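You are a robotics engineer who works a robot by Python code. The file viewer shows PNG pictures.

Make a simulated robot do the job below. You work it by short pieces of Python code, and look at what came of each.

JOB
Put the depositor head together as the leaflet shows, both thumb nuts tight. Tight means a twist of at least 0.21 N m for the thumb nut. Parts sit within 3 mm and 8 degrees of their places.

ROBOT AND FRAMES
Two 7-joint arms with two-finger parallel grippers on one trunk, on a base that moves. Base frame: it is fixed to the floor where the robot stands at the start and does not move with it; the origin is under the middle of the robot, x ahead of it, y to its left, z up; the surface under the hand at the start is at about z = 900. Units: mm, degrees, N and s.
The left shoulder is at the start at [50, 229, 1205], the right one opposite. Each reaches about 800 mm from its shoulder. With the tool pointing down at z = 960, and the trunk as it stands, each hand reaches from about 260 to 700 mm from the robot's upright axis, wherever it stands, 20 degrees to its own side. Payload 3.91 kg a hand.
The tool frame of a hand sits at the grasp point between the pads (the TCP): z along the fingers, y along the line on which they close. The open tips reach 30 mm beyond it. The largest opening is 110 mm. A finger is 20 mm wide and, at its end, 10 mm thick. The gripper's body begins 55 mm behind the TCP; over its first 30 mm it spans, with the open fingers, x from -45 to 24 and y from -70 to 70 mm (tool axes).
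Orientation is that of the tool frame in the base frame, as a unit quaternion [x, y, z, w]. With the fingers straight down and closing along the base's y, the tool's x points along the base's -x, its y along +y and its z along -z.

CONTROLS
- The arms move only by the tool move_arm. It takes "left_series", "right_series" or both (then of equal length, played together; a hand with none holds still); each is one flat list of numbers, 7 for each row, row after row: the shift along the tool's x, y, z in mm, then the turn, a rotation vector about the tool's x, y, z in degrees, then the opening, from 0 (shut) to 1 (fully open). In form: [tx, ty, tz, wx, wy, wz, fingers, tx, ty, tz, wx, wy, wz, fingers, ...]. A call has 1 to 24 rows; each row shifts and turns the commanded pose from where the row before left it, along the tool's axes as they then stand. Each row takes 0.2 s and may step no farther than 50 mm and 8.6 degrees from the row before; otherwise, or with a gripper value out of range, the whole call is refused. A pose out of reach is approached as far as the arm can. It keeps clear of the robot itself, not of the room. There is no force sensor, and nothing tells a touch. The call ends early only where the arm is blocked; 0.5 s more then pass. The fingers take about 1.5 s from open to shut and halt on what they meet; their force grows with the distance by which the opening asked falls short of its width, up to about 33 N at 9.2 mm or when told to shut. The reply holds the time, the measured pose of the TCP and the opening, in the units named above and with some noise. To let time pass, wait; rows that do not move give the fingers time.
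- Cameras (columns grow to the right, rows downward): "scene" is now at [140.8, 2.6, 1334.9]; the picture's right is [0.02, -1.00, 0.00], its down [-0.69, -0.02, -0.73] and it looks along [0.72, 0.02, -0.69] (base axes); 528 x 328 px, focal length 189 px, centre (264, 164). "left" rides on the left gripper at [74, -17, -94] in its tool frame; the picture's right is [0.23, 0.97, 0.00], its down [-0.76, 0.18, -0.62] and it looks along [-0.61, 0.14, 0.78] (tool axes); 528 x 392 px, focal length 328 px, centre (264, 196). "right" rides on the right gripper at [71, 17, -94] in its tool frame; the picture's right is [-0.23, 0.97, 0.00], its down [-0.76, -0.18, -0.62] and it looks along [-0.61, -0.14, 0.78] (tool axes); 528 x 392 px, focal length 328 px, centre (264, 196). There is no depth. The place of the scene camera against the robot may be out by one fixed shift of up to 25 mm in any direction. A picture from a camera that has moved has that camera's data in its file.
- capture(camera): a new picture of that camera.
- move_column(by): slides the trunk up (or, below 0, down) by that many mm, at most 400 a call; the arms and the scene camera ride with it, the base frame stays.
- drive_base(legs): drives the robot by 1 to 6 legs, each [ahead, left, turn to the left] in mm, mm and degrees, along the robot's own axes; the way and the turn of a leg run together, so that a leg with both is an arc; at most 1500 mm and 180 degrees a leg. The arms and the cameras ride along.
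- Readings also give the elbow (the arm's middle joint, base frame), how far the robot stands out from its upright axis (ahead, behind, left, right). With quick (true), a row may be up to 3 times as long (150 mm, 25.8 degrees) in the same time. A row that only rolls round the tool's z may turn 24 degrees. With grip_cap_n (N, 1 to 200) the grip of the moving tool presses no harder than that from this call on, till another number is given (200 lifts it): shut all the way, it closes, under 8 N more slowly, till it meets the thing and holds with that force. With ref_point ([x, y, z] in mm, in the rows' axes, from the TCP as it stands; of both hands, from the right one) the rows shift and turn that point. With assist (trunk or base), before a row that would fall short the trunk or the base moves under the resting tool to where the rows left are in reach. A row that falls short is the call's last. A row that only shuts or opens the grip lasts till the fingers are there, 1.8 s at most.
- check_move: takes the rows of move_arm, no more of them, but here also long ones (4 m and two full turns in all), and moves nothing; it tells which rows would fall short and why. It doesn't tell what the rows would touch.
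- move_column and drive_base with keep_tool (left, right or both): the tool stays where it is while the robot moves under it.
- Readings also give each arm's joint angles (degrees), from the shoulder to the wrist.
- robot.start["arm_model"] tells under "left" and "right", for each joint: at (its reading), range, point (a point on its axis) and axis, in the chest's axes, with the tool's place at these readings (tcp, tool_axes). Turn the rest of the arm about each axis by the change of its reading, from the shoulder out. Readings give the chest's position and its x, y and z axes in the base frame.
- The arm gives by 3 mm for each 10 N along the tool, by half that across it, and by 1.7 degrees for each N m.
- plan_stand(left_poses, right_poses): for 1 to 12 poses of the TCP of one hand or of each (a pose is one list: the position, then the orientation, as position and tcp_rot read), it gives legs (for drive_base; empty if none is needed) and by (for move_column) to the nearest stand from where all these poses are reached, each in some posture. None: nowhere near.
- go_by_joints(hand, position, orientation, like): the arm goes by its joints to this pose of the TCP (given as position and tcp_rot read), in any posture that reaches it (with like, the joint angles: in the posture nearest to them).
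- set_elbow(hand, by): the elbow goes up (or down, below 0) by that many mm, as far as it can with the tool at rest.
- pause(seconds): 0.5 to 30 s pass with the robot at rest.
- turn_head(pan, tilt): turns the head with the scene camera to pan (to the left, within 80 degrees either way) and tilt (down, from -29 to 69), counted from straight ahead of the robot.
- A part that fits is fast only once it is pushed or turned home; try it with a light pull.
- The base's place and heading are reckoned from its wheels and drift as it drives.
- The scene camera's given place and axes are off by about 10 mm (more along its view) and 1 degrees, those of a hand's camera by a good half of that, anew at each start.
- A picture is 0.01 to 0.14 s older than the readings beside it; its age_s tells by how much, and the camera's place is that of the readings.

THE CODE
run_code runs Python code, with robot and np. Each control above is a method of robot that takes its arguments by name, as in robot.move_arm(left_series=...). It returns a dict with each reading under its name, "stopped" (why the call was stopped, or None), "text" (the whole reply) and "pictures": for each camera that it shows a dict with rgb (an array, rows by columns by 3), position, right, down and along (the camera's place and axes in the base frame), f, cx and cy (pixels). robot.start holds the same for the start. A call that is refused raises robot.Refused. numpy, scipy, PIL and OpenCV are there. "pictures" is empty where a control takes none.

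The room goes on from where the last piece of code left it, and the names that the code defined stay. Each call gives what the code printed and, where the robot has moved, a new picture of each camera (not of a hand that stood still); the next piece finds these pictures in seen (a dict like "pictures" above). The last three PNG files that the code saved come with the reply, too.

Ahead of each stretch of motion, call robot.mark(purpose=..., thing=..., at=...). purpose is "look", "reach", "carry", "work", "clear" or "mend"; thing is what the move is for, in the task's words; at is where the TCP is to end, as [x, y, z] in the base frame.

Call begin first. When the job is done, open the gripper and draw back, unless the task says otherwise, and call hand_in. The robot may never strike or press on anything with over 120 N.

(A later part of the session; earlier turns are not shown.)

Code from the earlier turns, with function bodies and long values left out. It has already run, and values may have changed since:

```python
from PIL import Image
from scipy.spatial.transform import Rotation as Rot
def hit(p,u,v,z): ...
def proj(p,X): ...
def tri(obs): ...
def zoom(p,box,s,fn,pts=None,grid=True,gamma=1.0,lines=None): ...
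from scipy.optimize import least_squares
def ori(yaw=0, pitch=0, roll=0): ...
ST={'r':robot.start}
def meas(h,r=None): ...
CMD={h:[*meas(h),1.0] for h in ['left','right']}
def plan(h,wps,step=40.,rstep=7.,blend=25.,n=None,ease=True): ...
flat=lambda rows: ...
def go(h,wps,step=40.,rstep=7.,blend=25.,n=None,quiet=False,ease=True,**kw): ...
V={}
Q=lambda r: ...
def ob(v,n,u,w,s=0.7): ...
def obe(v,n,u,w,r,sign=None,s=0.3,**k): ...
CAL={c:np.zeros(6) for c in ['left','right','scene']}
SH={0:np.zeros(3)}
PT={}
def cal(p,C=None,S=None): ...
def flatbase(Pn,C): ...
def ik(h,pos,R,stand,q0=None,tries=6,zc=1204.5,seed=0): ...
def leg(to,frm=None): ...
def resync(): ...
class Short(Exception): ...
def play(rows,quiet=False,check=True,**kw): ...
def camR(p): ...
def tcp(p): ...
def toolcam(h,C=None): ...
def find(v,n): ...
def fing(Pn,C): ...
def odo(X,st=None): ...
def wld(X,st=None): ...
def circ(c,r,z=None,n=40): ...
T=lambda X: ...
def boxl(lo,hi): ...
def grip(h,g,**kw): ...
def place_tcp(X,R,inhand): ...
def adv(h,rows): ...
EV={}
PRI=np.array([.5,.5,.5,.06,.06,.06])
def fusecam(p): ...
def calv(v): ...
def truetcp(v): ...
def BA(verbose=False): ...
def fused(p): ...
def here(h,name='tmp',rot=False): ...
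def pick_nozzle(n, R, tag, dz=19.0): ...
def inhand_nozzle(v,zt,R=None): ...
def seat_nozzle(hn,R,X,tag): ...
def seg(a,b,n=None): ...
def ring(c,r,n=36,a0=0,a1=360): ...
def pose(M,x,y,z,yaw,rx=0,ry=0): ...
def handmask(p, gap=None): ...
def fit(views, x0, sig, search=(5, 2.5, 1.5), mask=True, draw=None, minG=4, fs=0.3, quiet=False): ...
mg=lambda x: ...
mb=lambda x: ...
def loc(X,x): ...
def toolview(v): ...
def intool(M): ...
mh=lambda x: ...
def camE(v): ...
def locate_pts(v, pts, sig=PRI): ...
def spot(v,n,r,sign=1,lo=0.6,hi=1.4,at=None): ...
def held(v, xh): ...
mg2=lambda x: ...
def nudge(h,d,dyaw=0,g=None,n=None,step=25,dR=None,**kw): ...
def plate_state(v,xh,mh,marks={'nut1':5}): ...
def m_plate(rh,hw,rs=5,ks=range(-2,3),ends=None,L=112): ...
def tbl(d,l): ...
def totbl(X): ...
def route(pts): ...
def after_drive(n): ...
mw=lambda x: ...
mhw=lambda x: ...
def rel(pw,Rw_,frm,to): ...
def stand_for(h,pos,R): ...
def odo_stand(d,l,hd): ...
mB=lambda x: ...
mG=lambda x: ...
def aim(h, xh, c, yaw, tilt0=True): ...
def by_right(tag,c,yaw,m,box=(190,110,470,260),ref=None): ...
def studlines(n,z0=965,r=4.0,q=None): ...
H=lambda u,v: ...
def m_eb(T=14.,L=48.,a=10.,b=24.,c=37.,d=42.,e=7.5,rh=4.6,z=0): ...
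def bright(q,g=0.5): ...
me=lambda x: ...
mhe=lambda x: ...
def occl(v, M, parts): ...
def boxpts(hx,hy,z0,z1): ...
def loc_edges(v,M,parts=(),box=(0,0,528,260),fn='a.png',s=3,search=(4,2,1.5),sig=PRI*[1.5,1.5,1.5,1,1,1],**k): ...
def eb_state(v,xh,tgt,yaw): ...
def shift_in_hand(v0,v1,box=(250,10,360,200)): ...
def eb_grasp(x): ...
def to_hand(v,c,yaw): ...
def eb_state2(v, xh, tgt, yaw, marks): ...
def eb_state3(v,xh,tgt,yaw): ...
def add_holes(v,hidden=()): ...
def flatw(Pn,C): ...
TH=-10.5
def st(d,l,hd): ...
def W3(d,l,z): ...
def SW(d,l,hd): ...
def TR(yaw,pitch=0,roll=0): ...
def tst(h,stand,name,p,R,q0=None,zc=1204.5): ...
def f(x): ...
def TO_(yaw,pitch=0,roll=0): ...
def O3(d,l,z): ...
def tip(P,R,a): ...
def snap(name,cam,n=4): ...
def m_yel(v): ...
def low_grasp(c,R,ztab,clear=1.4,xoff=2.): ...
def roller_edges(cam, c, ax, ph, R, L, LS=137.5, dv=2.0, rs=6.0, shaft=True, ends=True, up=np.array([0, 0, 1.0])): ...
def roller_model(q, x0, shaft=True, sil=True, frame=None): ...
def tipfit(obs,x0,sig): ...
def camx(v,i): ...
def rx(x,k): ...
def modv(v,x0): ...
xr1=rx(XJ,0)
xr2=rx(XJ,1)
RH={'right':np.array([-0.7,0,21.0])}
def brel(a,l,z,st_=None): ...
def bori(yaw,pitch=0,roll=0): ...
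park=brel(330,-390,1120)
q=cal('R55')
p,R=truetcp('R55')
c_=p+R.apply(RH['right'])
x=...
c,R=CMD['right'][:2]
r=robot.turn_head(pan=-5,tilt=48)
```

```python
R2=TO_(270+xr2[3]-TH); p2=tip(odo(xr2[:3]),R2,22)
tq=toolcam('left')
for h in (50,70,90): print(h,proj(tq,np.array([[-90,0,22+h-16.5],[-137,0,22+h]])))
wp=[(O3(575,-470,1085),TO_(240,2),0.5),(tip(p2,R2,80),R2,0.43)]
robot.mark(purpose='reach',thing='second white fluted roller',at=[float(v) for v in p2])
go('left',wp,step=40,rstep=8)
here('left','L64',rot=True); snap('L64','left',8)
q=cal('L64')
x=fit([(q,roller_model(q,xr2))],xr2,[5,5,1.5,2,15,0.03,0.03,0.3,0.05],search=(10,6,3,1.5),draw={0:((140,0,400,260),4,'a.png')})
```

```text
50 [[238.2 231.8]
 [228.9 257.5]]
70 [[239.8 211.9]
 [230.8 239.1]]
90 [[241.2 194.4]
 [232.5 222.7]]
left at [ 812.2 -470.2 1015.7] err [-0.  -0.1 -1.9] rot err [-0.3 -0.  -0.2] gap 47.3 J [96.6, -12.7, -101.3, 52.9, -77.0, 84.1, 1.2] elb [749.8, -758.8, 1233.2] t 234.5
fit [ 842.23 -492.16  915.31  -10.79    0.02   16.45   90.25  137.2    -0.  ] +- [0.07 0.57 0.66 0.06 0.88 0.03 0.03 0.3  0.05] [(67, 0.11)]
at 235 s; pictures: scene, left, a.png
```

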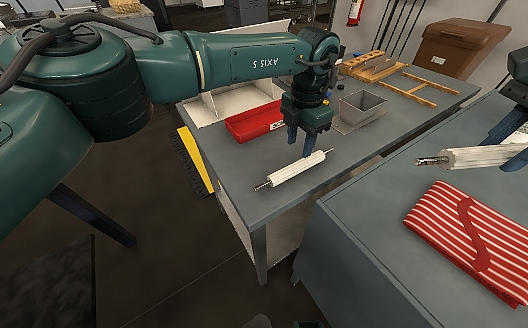

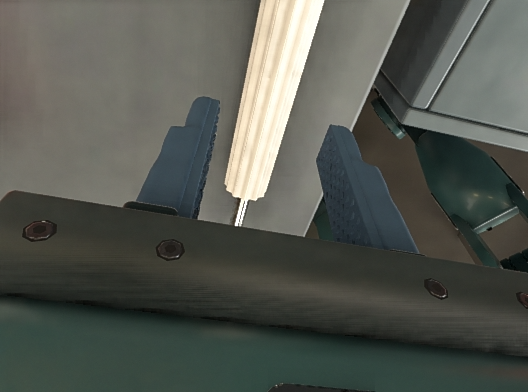

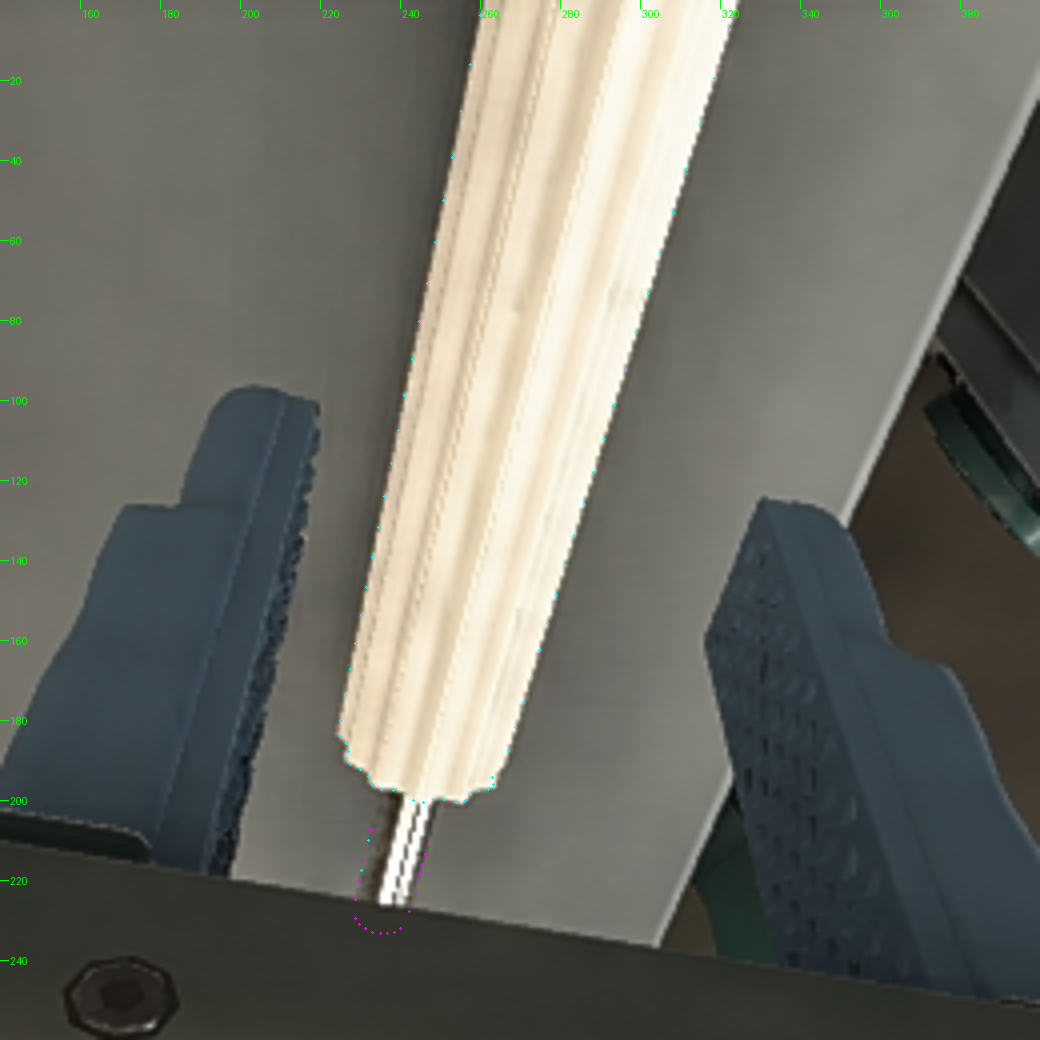

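```python
xr2L=x.copy()
R2=TO_(270+x[3]-TH); p2=tip(odo([x[0],x[1],916]),R2,22)
go('left',[(tip(p2,R2,50),R2,0.42),(p2+[0,0,0.5],R2,0.40)],step=20,blend=10)
here('left','L65'); snap('L65','left',8); print(CMD['left'][0]-p2)
q=cal('L65')
x=fit([(q,roller_model(q,xr2L))],xr2L,[3,0.1,1.5,1,5,0.03,0.03,0.1,0.05],draw={0:((140,0,400,260),4,'a.png')})
p,R=truetcp('L65'); print('roller in tool',R.inv().apply(xr2L[:3]-p),R.inv().apply(x[:3]-p), R.inv().apply(Rot.from_euler('z',x[3],degrees=True).apply([0,1,0]))*57.3)
```

```text
left at [ 815.7 -466.4  940. ] err [-0.3  1.5  1.5] rot err [ 0.3  0.  -0. ] gap 45.1 J [88.7, -14.7, -105.6, 50.0, -81.0, 77.3, 0.5] elb [755.5, -755.8, 1191.9] t 236.2
[-0.2  1.   1.7]
fit [ 842.21 -492.16  915.06  -10.76    0.77   16.45   90.25  137.2    -0.  ] +- [0.07 0.1  1.03 0.07 3.74 0.03 0.03 0.1  0.05] [(33, 0.1)]
roller in tool [-1.   0.5 24.4] [-1.   0.5 24.6] [57.3 -0.1  0.2]
at 236 s; pictures: scene, left, a.png
```

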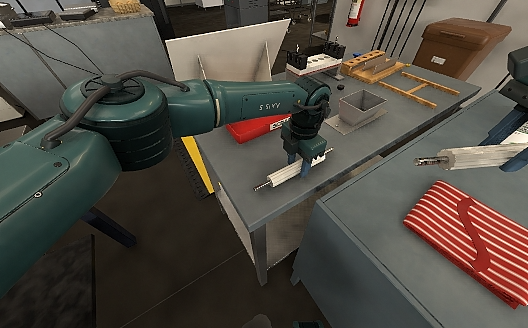

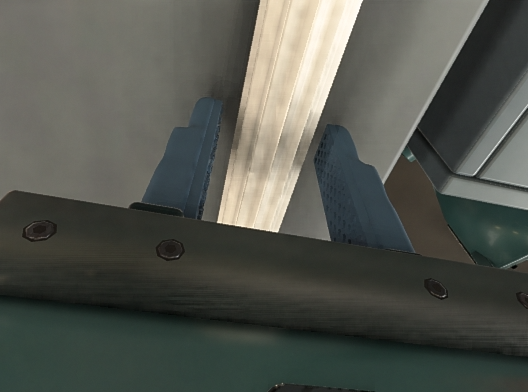

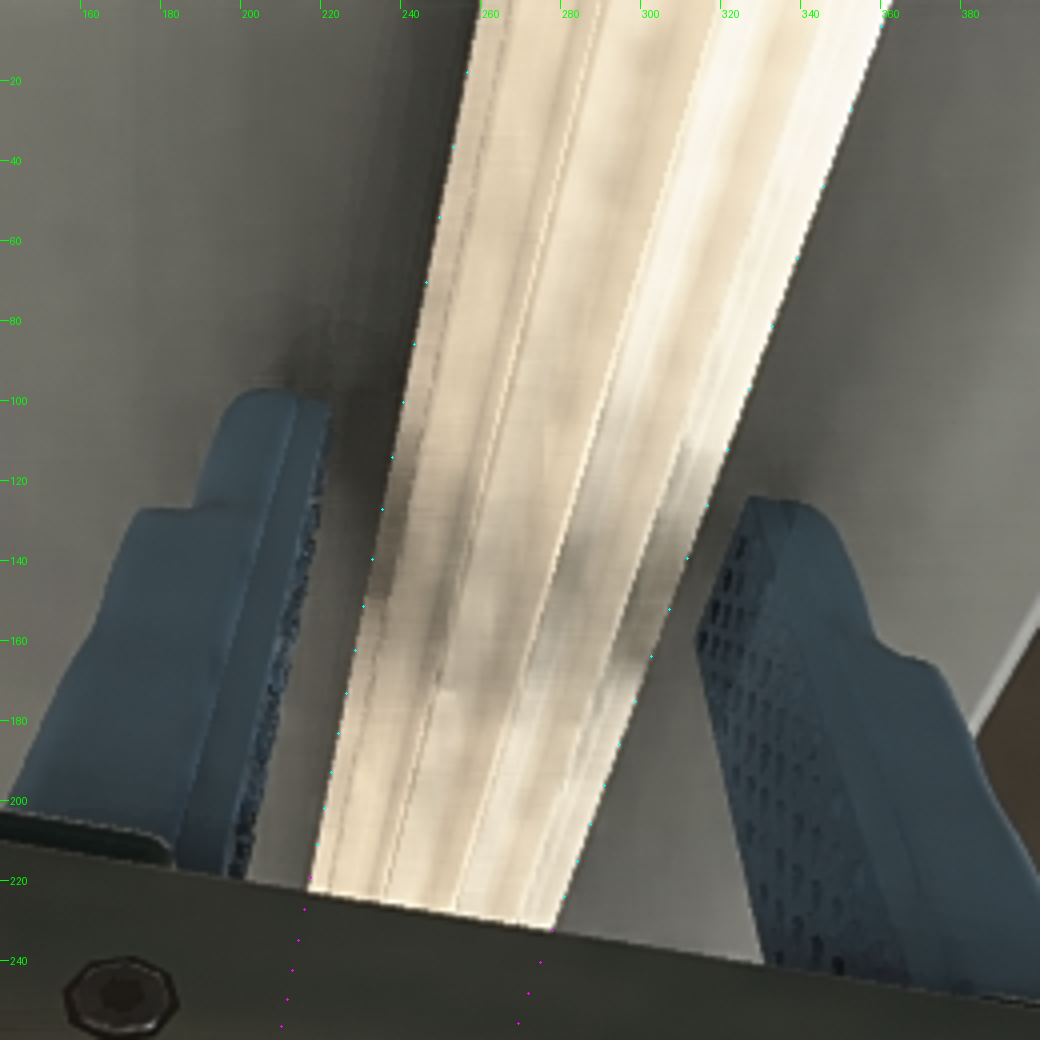

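```python
R=CMD['left'][1]
go('left',[(CMD['left'][0]+R.apply([0,0.3,2.2]),R,0.40)],n=2,quiet=True)
grip('left',0.0)
here('left','L66'); snap('L66','left',8)
q=cal('L66')
x=fit([(q,roller_model(q,xr2L))],xr2L,[3,0.1,1.5,1,5,0.03,0.03,0.1,0.05],draw={0:((140,0,400,260),4,'a.png')})
p,R=truetcp('L66'); print('roller in tool',R.inv().apply(xr2L[:3]-p),R.inv().apply(x[:3]-p), R.inv().apply(Rot.from_euler('z',x[3],degrees=True).apply([0,1,0]))*57.3)
RH['left']=R.inv().apply(x[:3]-p)
for h,sg in(('left',1),('right',-1)):
    for a,l,z in [(390,190,1130),(400,190,1160)]:
        e,qq,el=ik(h,[a,sg*l,z],ori(90*sg),(0,0,0),ST['r'][h+'_joint angles'],tries=1); print(h,a,l,z,round(e,1),np.round(qq).tolist(),np.round(el))
```

```text
gap 31.8 t 237.5
fit [ 841.54 -492.16  915.09  -10.75    0.66   16.45   90.25  137.2    -0.  ] +- [0.11 0.1  1.02 0.1  3.81 0.03 0.03 0.1  0.05] [(17, 0.1)]
roller in tool [-1.3  0.6 23. ] [-1.5 -0.1 23.2] [57.3 -0.1  0.1]
left 390 190 1130 0.0 [119.0, 49.0, -102.0, 115.0, -69.0, 91.0, -26.0] [ 242.  451. 1305.]
left 400 190 1160 0.0 [123.0, 47.0, -103.0, 110.0, -65.0, 94.0, -29.0] [ 241.  444. 1322.]
right 390 190 1130 0.0 [119.0, 49.0, -102.0, 115.0, -69.0, 91.0, -26.0] [ 242. -451. 1305.]
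right 400 190 1160 0.0 [123.0, 47.0, -103.0, 110.0, -65.0, 94.0, -29.0] [ 241. -444. 1322.]
at 238 s; pictures: scene, left, a.png
```

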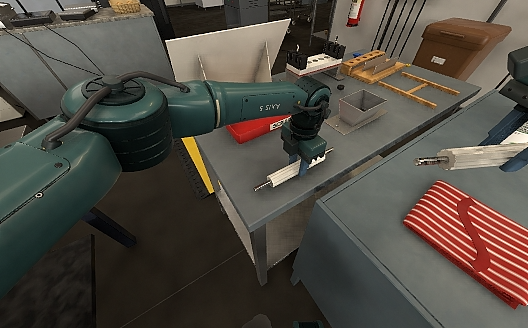

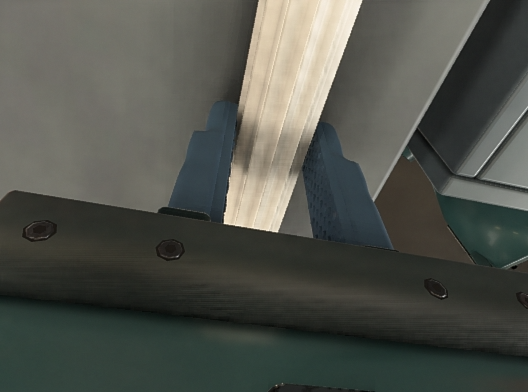

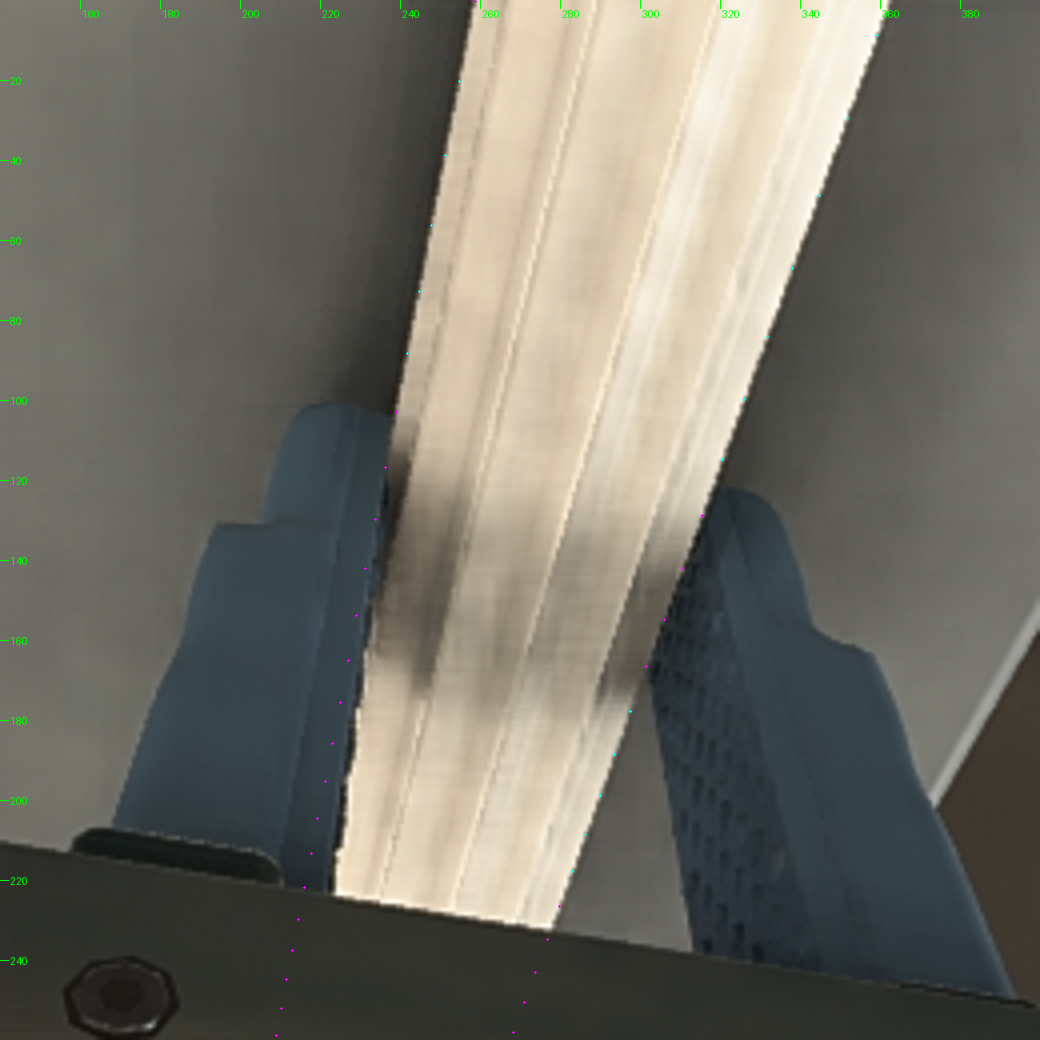

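```python
robot.mark(purpose='carry',thing='second white fluted roller',at=[float(v) for v in brel(390,190,1130)])
nudge('left',[0,0,30],step=12)
here('left','L67'); snap('L67','left',8)
q=cal('L67'); p,R=truetcp('L67'); c_=p+R.apply(RH['left'])
x=fit([(q,roller_model(q,np.r_[c_,xr2L[3:]]))],np.r_[c_,xr2L[3:]],[3,0.1,1.5,1,15,0.03,0.03,0.1,1])
print(R.inv().apply(x[:3]-p), ST['r']['left_finger_gap'])
ims=[]
for k in ['S6','S7','S8','S9','S10']:
    p=V[k]; print(k,totbl(cal(k)['position']).round(),np.degrees(np.arctan2(p['along'][1],p['along'][0]))-TH); ims.append(p['rgb'])
Image.fromarray(np.vstack([np.hstack(ims[:2]),np.hstack(ims[2:4]),np.hstack([ims[4],V['S11']['rgb']])])).resize((1320,1230)).save('a.png')
```

```text
fit [ 841.37 -491.8   943.69  -10.76    1.3    16.45   90.25  137.2     0.13] +- [0.17 0.1  1.42 0.25 5.28 0.03 0.03 0.1  0.85] [(17, 0.08)]
[-1.5 -0.  23.2] 31.7
S6 [180. 819.] -63.490036903665526
S7 [181. 819.] -63.507620137396586
S8 [-213.   33.] 15.048333193079417
S9 [-213.   33.] 15.010847992211918
S10 [1267.  966.] -58.082858433933666
at 239 s; pictures: scene, left, a.png
```

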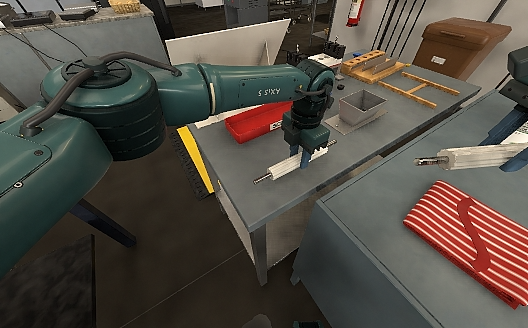

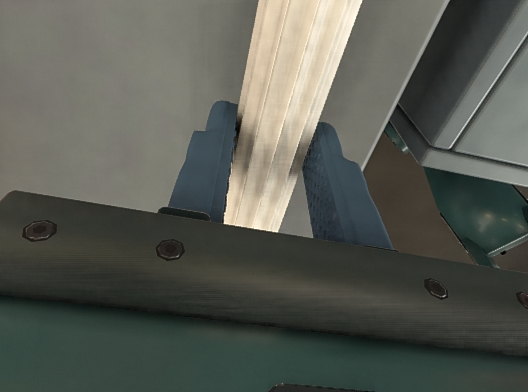

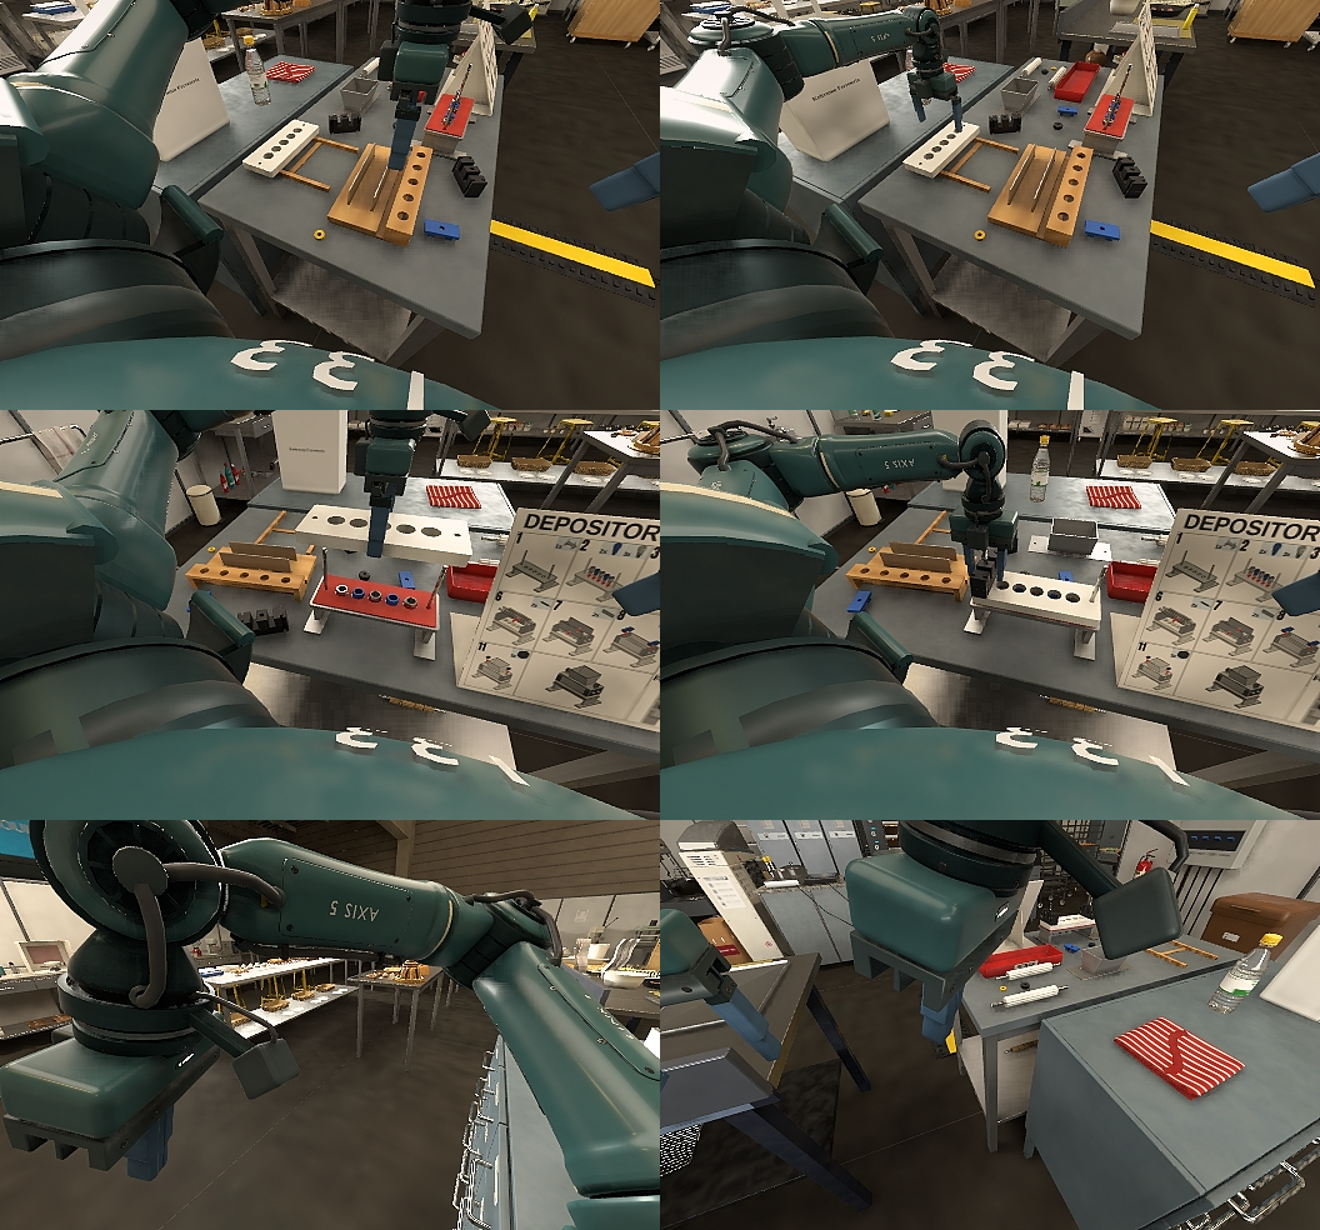

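```python
for h,sg,a,l,z in(('left',1,380,235,1150),('right',-1,430,-60,1150),('right',-1,430,-80,1170)):
    e,qq,el=ik(h,[a,l,z],ori(90*sg),(0,0,0),ST['r'][h+'_joint angles'],tries=1); print(h,a,l,z,round(e,1),np.round(qq).tolist(),np.round(el))
c=CMD['left'][0]; R=CMD['left'][1]
rl=plan('left',[(c+[0,0,70],R,0),(brel(380,235,1150),bori(90),0)],step=36,blend=60)
rr=plan('right',[(brel(430,-70,1160),bori(-90),0)],step=36)
rr=[[0,0,0,0,0,0,0]]*(len(rl)-len(rr))+rr
def track(h,rows):
    p,R=CMD[h][:2]; out=[]
    for r_ in rows:
        p=p+R.apply(r_[:3]); R=R*Rot.from_rotvec(r_[3:6],degrees=True); out.append((p,R))
    return out
hp=np.array([[x,0,22] for x in np.linspace(-137,137,12)]+[[x,y,z] for x in(-45,24) for y in(-60,60) for z in(-55,-100)]+[[100,0,-94],[0,0,-190]])
print(len(rl),[round(float(np.min(np.linalg.norm((a[0]+a[1].apply(hp))[:,None]-(b[0]+b[1].apply(hp))[None],axis=2)))) for a,b in zip(track('left',rl),track('right',rr))])
print(robot.check_move(left_series=flat(rl),right_series=flat(rr))['text'])
```

```text
left 380 235 1150 0.0 [122.0, 57.0, -102.0, 116.0, -68.0, 96.0, -32.0] [ 209.  479. 1299.]
right 430 -60 1150 0.0 [119.0, 23.0, -102.0, 96.0, -63.0, 88.0, -21.0] [ 307. -334. 1344.]
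right 430 -80 1170 0.0 [122.0, 26.0, -103.0, 96.0, -61.0, 90.0, -23.0] [ 295. -349. 1353.]
15 [145, 146, 149, 162, 165, 155, 149, 127, 103, 80, 59, 44, 41, 52, 60]
every row is in reach
at 239 s; pictures: scene
```

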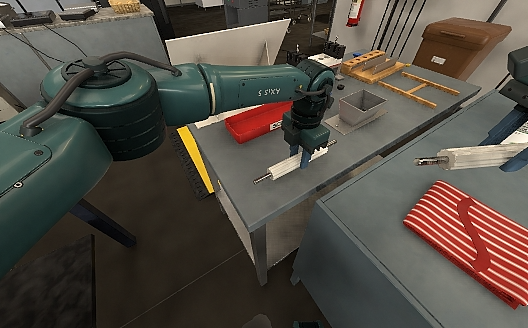

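```python
rl=plan('left',[(c+[0,0,70],R,0),(brel(380,240,1150),bori(90),0)],step=36,blend=60)
rr=plan('right',[(brel(440,-100,1165),bori(-90),0)],step=34)
rr=[[0,0,0,0,0,0,0]]*(len(rl)-len(rr))+rr
print(len(rl),[round(float(np.min(np.linalg.norm((a[0]+a[1].apply(hp))[:,None]-(b[0]+b[1].apply(hp))[None],axis=2)))) for a,b in zip(track('left',rl),track('right',rr))])
r=play({'left':rl,'right':rr}); print(r['stands out'])
snap('S17','scene',8); snap('L68','left',6); snap('R57','right',6)
zoom(cal('S17'),(0,0,528,328),2.4,'a.png')
```

```text
15 [145, 146, 149, 163, 167, 161, 154, 130, 108, 89, 75, 68, 71, 84, 90]
left at [ 658.6 -817.1 1146.8] err [ 1.1 -2.9 -3.2] rot err [ 0.2 -0.1  0.1] gap 31.7 J [116.0, 59.4, -94.1, 117.2, -69.8, 99.8, -30.9] elb [620.6, -1109.8, 1280.4] t 242.2
right at [ 838.3 -522.  1164.5] err [-1.6 -1.  -0.5] rot err [-0.1 -0.3 -0.2] gap 32.1 J [118.2, 29.0, -99.1, 95.9, -65.1, 92.7, -24.5] elb [1121.7, -418.1, 1330.4] t 242.2
[496.0, 295.0, 548.0, 425.0]
at 242 s; pictures: scene, right, left, a.png
```

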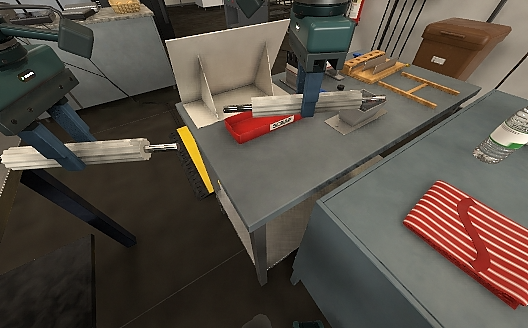

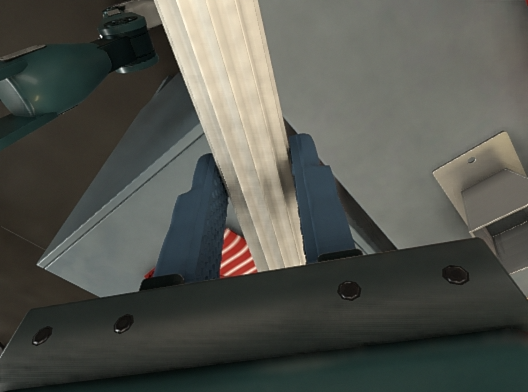

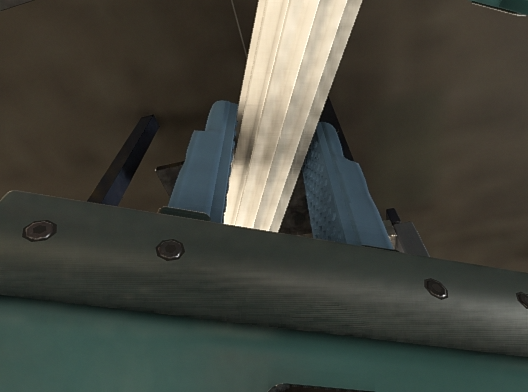

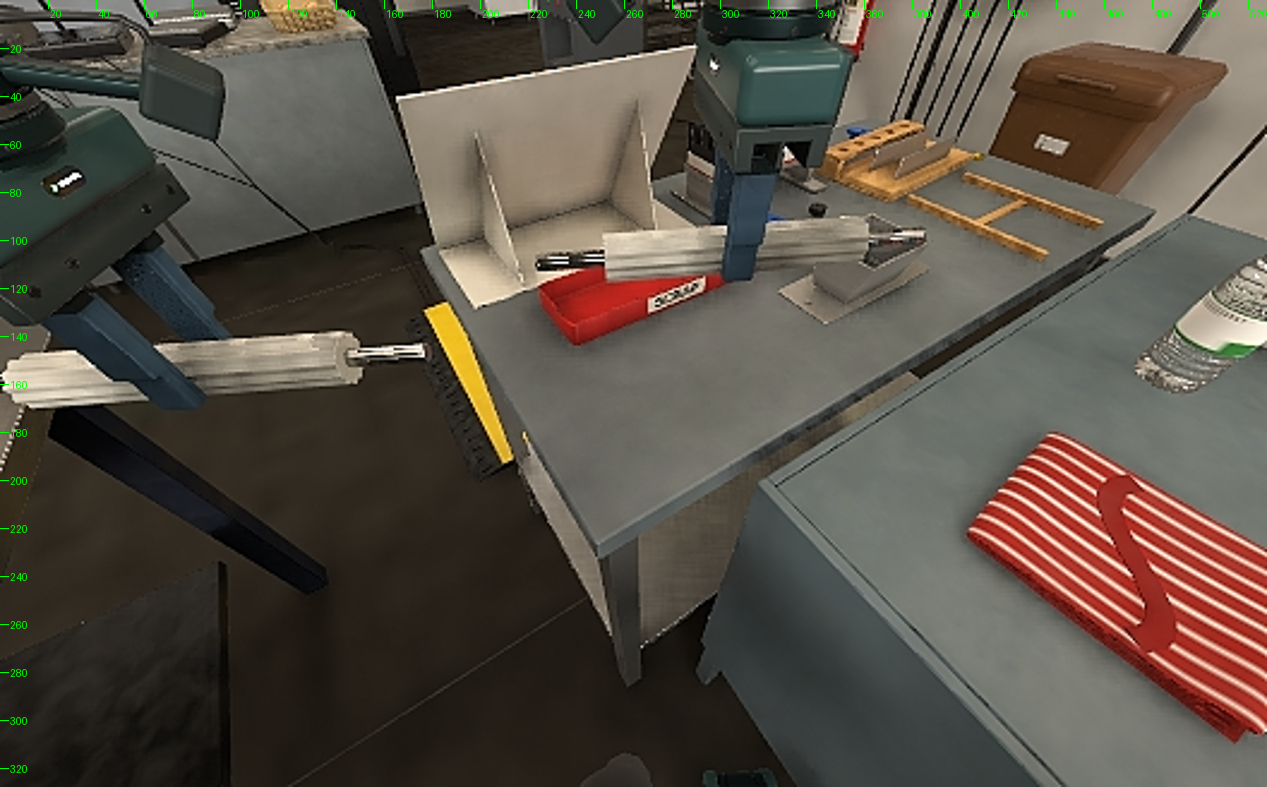

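```python
robot.mark(purpose='carry',thing='white fluted rollers',at=[float(v) for v in O3(172,34,1036)])
pts=[st(1280,-790,175),st(1660,-400,244),st(1660,640,244)]
L=route(pts); print(np.round(L,1))
r=robot.drive_base(legs=L); ST['r']=r; print(r['stopped'],r['robot x, y, heading'],pts[-1],r['left_finger_gap'],r['right_finger_gap']); after_drive(8)
r=robot.turn_head(pan=-66,tilt=28); ST['r']=r
snap('S18','scene',6)
zoom(cal('S18'),(0,0,528,328),2.4,'a.png',pts=[W3(637,595,900),W3(0,595,900),PT['yel1'],PT['sLtop'],PT['sRtop'],W3(1150,1100,0),W3(0,1100,0),W3(1150,1500,0),W3(0,1500,0)])
```

```text
[[-337.7  -27.3   22.1]
 [-555.7 -162.1   69. ]
 [-934.6 -456.1    0. ]]
None [2124.7, 257.2, -130.5] (np.float64(2134.653604264687), np.float64(247.92889615931477), np.float64(229.2162466224243)) 31.7 32.1
at 254 s; pictures: scene, right, left, a.png
```

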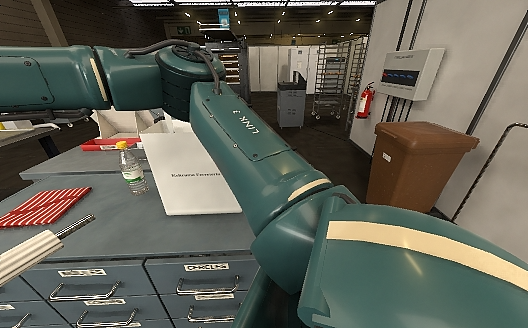

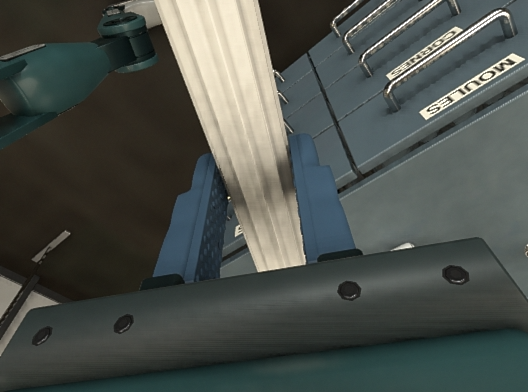

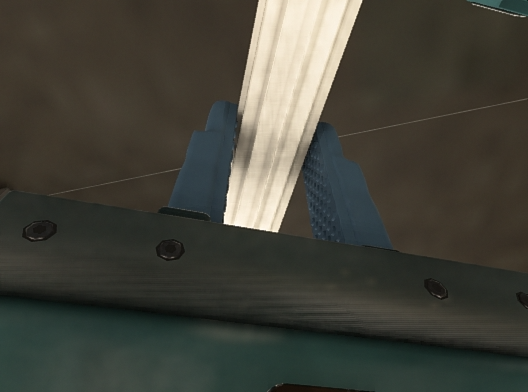

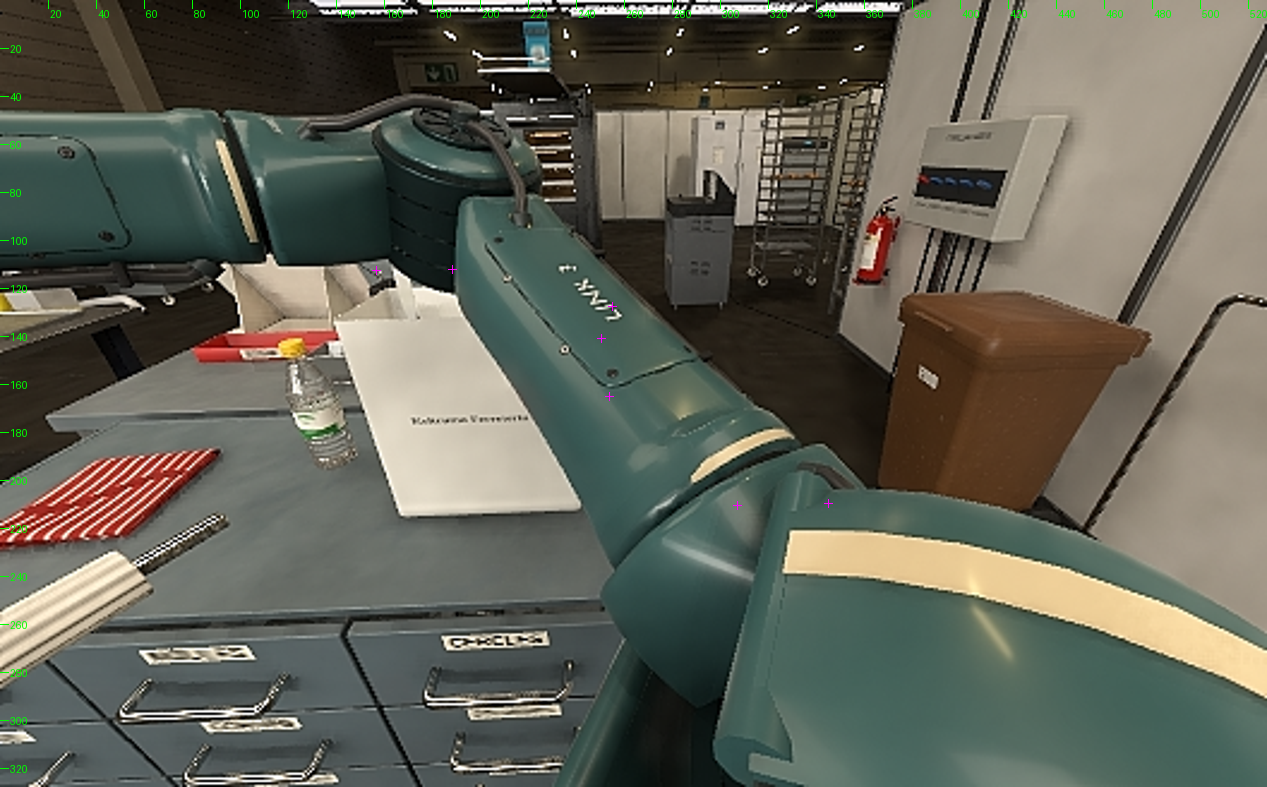

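```python
q=cal('S18')
print('cam',totbl(q['position']),q['position'][2])
for nm,u,v,z in [('tabFR',19.5,173,900),('tray near right top',81.5,145,937),('bag bottom a',166,214,900),('bag bottom b',241,212.5,900),('bottle',139,189,900),('cab back edge',20,261,900),('cab back edge',248,250,900),('bin bottom',366,203,0),('bin bottom near',430,213,0),('wall foot',349.5,139,0),('wall foot',452,220,0),('wall foot',435,208,0)]:
    print(nm,totbl(hit(q,u,v,z)).round())
for z in (1100,1150,1200,1250): print('bag top',z,totbl(hit(q,139.5,134,z)).round())
for k,pts_ in {'label':[(386.5,157),(437.5,60)],'lid near-left':[(409,142),(424,46)]}.items():
    X,e=tri([(q,*pts_[0]),(cal('S17'),*pts_[1])]); print(k,totbl(X).round(),X[2].round(),e)
```

```text
cam [1485.5  628. ] 1357.483583360859
tabFR [ 652. -557.]
tray near right top [ 388. -454.]
bag bottom a [978. 295.]
bag bottom b [983. 556.]
bottle [821. 116.]
cab back edge [1142.  -23.]
cab back edge [1134.  587.]
bin bottom [ -92. 1764.]
bin bottom near [  89. 2324.]
wall foot [-2016.  2417.]
wall foot [ 191. 2455.]
wall foot [  20. 2434.]
bag top 1100 [701. 117.]
bag top 1150 [853. 216.]
bag top 1200 [1006.  315.]
bag top 1250 [1158.  415.]
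label [  87. 1691.] 644.0 [[-0.0, 0.2], [0.1, -0.2]]
lid near-left [-250. 2130.] 620.0 [[-0.4, 1.6], [0.6, -1.7]]
at 254 s; pictures: none, as the robot has not moved
```

```python
pts=[st(1150,1130,-26),st(0,1130,-26),st(-420,780,-12),st(-420,250,0)]
L=route(pts); print(np.round(L,1))
r=robot.drive_base(legs=L); ST['r']=r; print(r['stopped'],r['robot x, y, heading'],pts[-1],r['left_finger_gap'],r['right_finger_gap']); after_drive(9)
r=robot.turn_head(pan=-5,tilt=42); ST['r']=r
snap('S19','scene',6); snap('L69','left'); snap('R58','right')
LM=['sLtop','sRtop','nut1','cap1','cap2','yel1','yelR','sp1L','sp1R','sp2L','sp2R','leafBL','leafTL','fLl','fRr','w1','w5']
zoom(cal('S19'),(0,0,528,328),2.4,'a.png',pts=[PT[k] for k in LM])
```

```text
[[ -687.9  -346.4    89.7]
 [-1033.5  -504.4     0. ]
 [ -283.8  -468.9    14. ]
 [   55.6  -528.     12. ]]
None [-6.9, 410.0, -15.4] (np.float64(23.953613444727182), np.float64(401.0905480752633), np.float64(-14.783753377575682)) 31.7 32.1
at 274 s; pictures: scene, right, left, a.png
```

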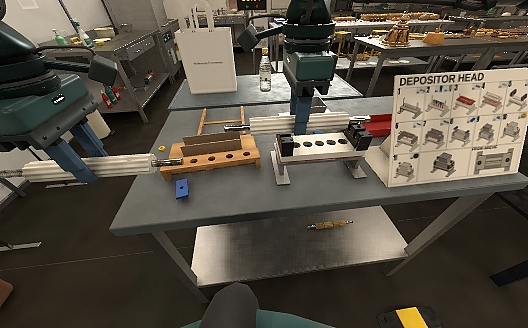

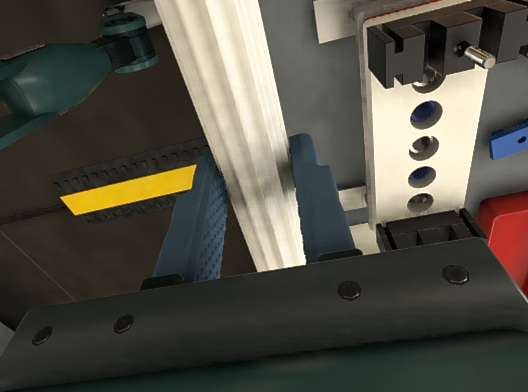

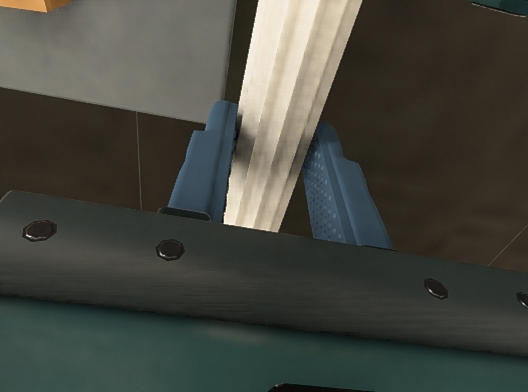

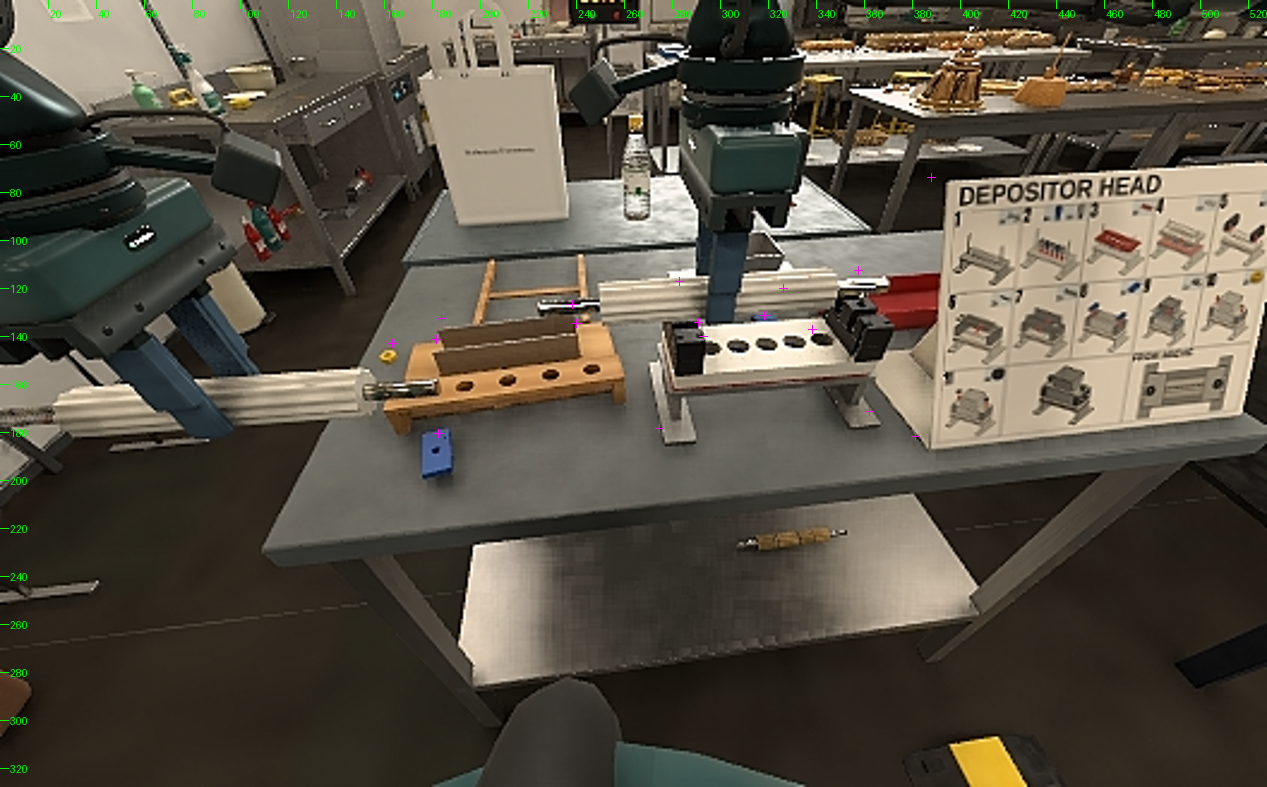

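```python
zoom(cal('S19'),(150,120,400,205),5,'a.png')
zoom(cal('R58'),(350,0,528,250),4.5,'b.png')
print([k for k in V if k[0] in 'RL'][:60])
```

```text
['L0', 'R0', 'R1', 'R2', 'R3', 'L1', 'R4', 'L2', 'R5', 'L3', 'L4', 'L5', 'L6', 'R6', 'L7', 'R7', 'L7b', 'L8', 'L9', 'R8', 'L10', 'L10g', 'L11', 'R9', 'L12', 'L12o', 'L13', 'R10', 'L14', 'L14g', 'L15', 'L16', 'L16o', 'L17', 'R11', 'L18', 'L18g', 'L19', 'L20', 'L20o', 'L21', 'R12', 'L22', 'L22g', 'L23', 'R13', 'L24', 'L24o', 'L25', 'R14', 'L26', 'L27', 'L28', 'R15', 'L29', 'R16', 'L30', 'R17', 'L31', 'R18']
at 274 s; pictures: a.png, b.png
```

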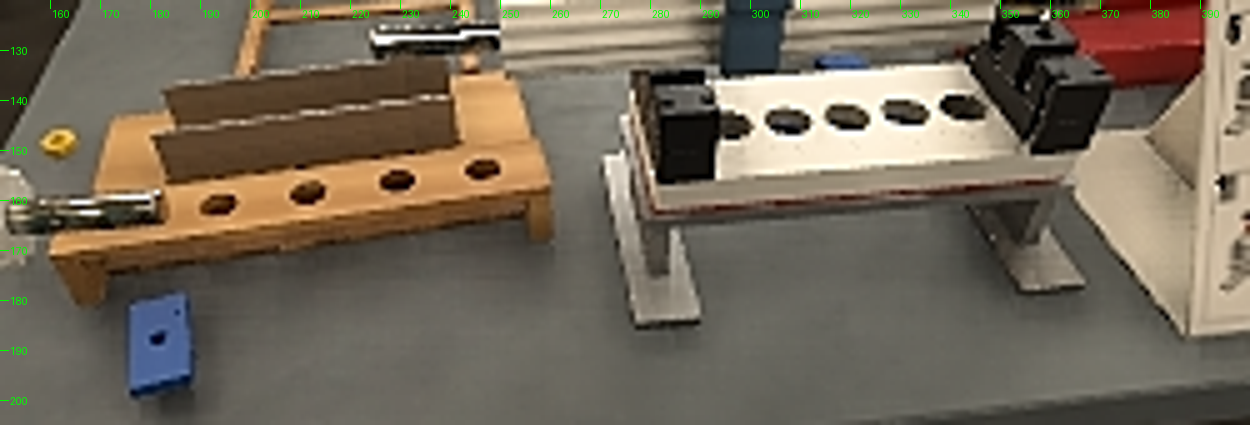

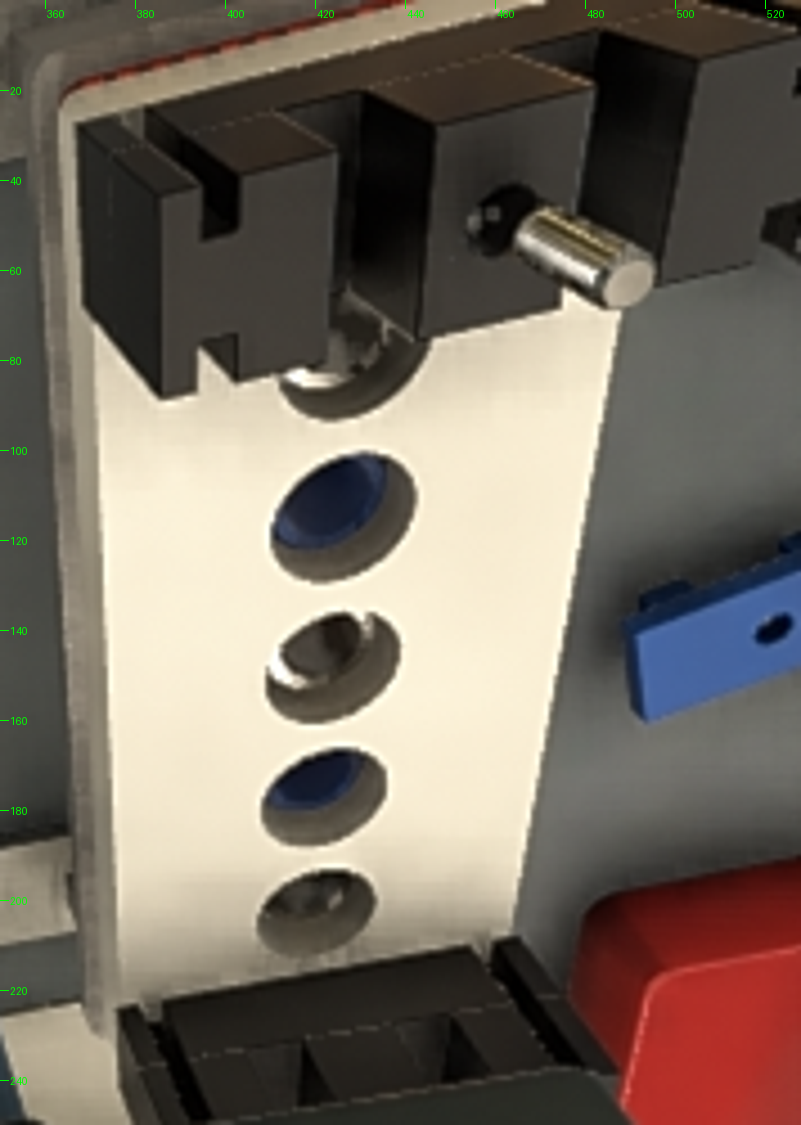

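```python
oR={'w4':(426.3,114.7),'w3':(423.8,148.2),'w2':(421.9,176.8),'w1':(420.2,202.5),'sLtop':(489.7,63),'cap2':(521.7,139.6)}
oS={'cap1':(181.5,187.6),'yel1':(161.6,147.7),'w4':(307.5,144.1),'w3':(319.3,143.1),'w2':(331,142.1),'w1':(342.4,141.1),'fLl':(277,184.3),'fLr':(289.8,183.7),'fRl':(353.7,177.6),'fRr':(366.8,176.6),'sp1L':(180.3,146.7),'sp1R':(240.3,139),'sp2L':(182.3,138)}
def driftfit(n,vo,sigs):
    vs=list(vo)
    def f(x):
        S={**SH,n:x[:3]}; o=[]
        for i,v in enumerate(vs):
            c=V[v]['cam']; e=x[3+6*i:9+6*i]; q=cal(V[v],{**CAL,c:CAL[c]+e},S)
            o+=[(proj(q,PT[k])-uv)/sigs[c=='scene'] for k,uv in vo[v].items()]
            o.append(e/(np.array([2,2,2,.3,.3,.3]) if c=='scene' else PRI))
        return np.concatenate(o)
    s=least_squares(f,np.r_[SH[n],np.zeros(6*len(vs))]); SH[n]=s.x[:3].copy()
    for i,v in enumerate(vs): EV[v]=s.x[3+6*i:9+6*i].copy()
    with np.printoptions(precision=2): print(s.x,'\nres',np.round(s.fun,1))
    x,y,hd=ST['r']['robot x, y, heading']; print('stand',totbl(wld([x,y,0])),hd+SH[n][2]-TH)
driftfit(9,{'R58':oR,'S19':oS},(0.4,0.4))
q=calv('S19'); print('bag',totbl(hit(q,190.5,93,900)),totbl(hit(q,237,90.5,900)),'bottle',totbl(hit(q,265,89,900)))
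def roller_inhand(h,v,xh=None):
    p,R=meas(h) if v is None else truetcp(v)
    return p,R
for h,v in (('right','R58'),('left','L69')):
    p,R=truetcp(v); c=p+R.apply(RH[h]); ax=R.apply([1,0,0]); ax*=np.sign(ax[1]); yaw=np.degrees(np.arctan2(-ax[0],ax[1]))
    x0=np.r_[c,yaw,0,16.45,90.25,137.2,np.degrees(np.arcsin(ax[2]))]
    x=fit([(q,roller_model(q,x0))],x0,[2,5,2,.5,.1,.03,.03,.3,.5],search=(3,2,1.5),draw={0:((215,100,385,150) if h=='right' else (0,140,200,195),7,'a.png' if h=='right' else 'b.png')})
    print(h,R.inv().apply(x[:3]-p),RH[h])
```

```text
[ 18.43 -47.65   3.77   0.03  -0.09  -0.13  -0.03   0.01   0.02   2.36   0.47  -0.64  -0.04   0.12   0.15] 
res [ 0.2  0.4  0.6 -0.4  0.2  0.5 -0.1  0.1 -0.4 -0.9 -0.2  0.8  0.1 -0.2 -0.3 -0.5  0.2  0.3  0.5  0.3 -1.1  0.6  0.1 -0.1 -0.2  0.2 -0.5  0.5 -0.3
  0.8  0.   0.5  0.9 -0.8  1.1  0.1 -0.5 -0.4  0.1 -0.1  0.2  0.4  0.1 -1.6  1.2  0.2 -0.3 -0.1  0.4  0.5]
stand [-424.5  261.6] -1.1291025073051593
bag [847.8 552.2] [843.4 282.2] bottle [840.6 115.4]
fit [ 395.78  138.48 1143.9   -11.64   -0.     16.45   90.25  137.18   -0.34] +- [0.61 0.24 0.39 0.3  0.1  0.03 0.03 0.24 0.19] [(140, 0.2)]
right [ 0.3 -2.  20.3] [-0.7  0.  21. ]
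fit [ 405.22  485.47 1124.21  -11.86    0.     16.45   90.25  137.25   -0.04] +- [0.87 0.55 0.63 0.21 0.1  0.03 0.03 0.25 0.18] [(135, 0.2)]
left [-0.5 -0.3 23.3] [-1.5 -0.1 23.2]
at 274 s; pictures: a.png, b.png
```

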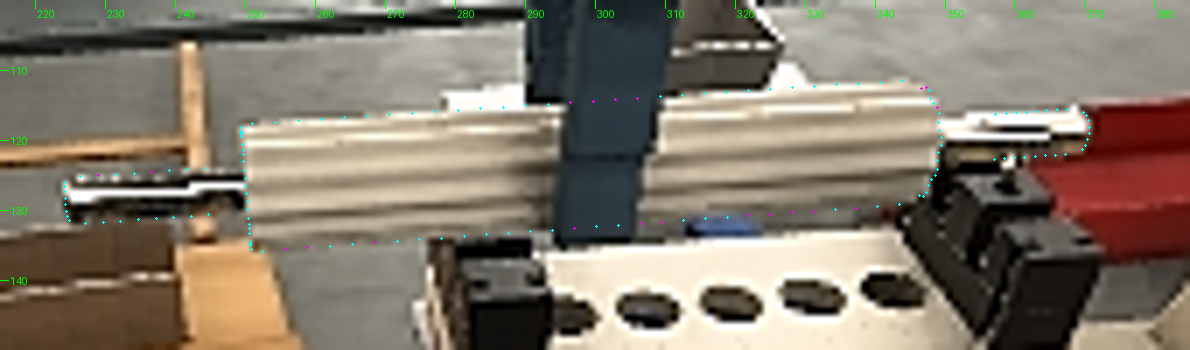

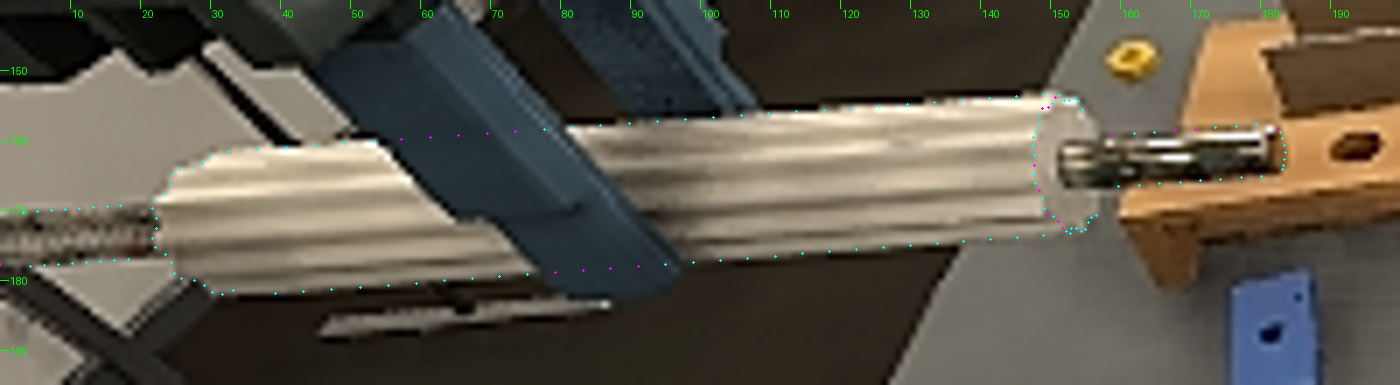

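```python
ims=[V[k]['rgb'] for k in ['R1','R2','R3','R4','R5','R6']]
Image.fromarray(np.vstack([np.hstack(ims[:3]),np.hstack(ims[3:])])).save('a.png')
```

```text
at 274 s; pictures: a.png
```

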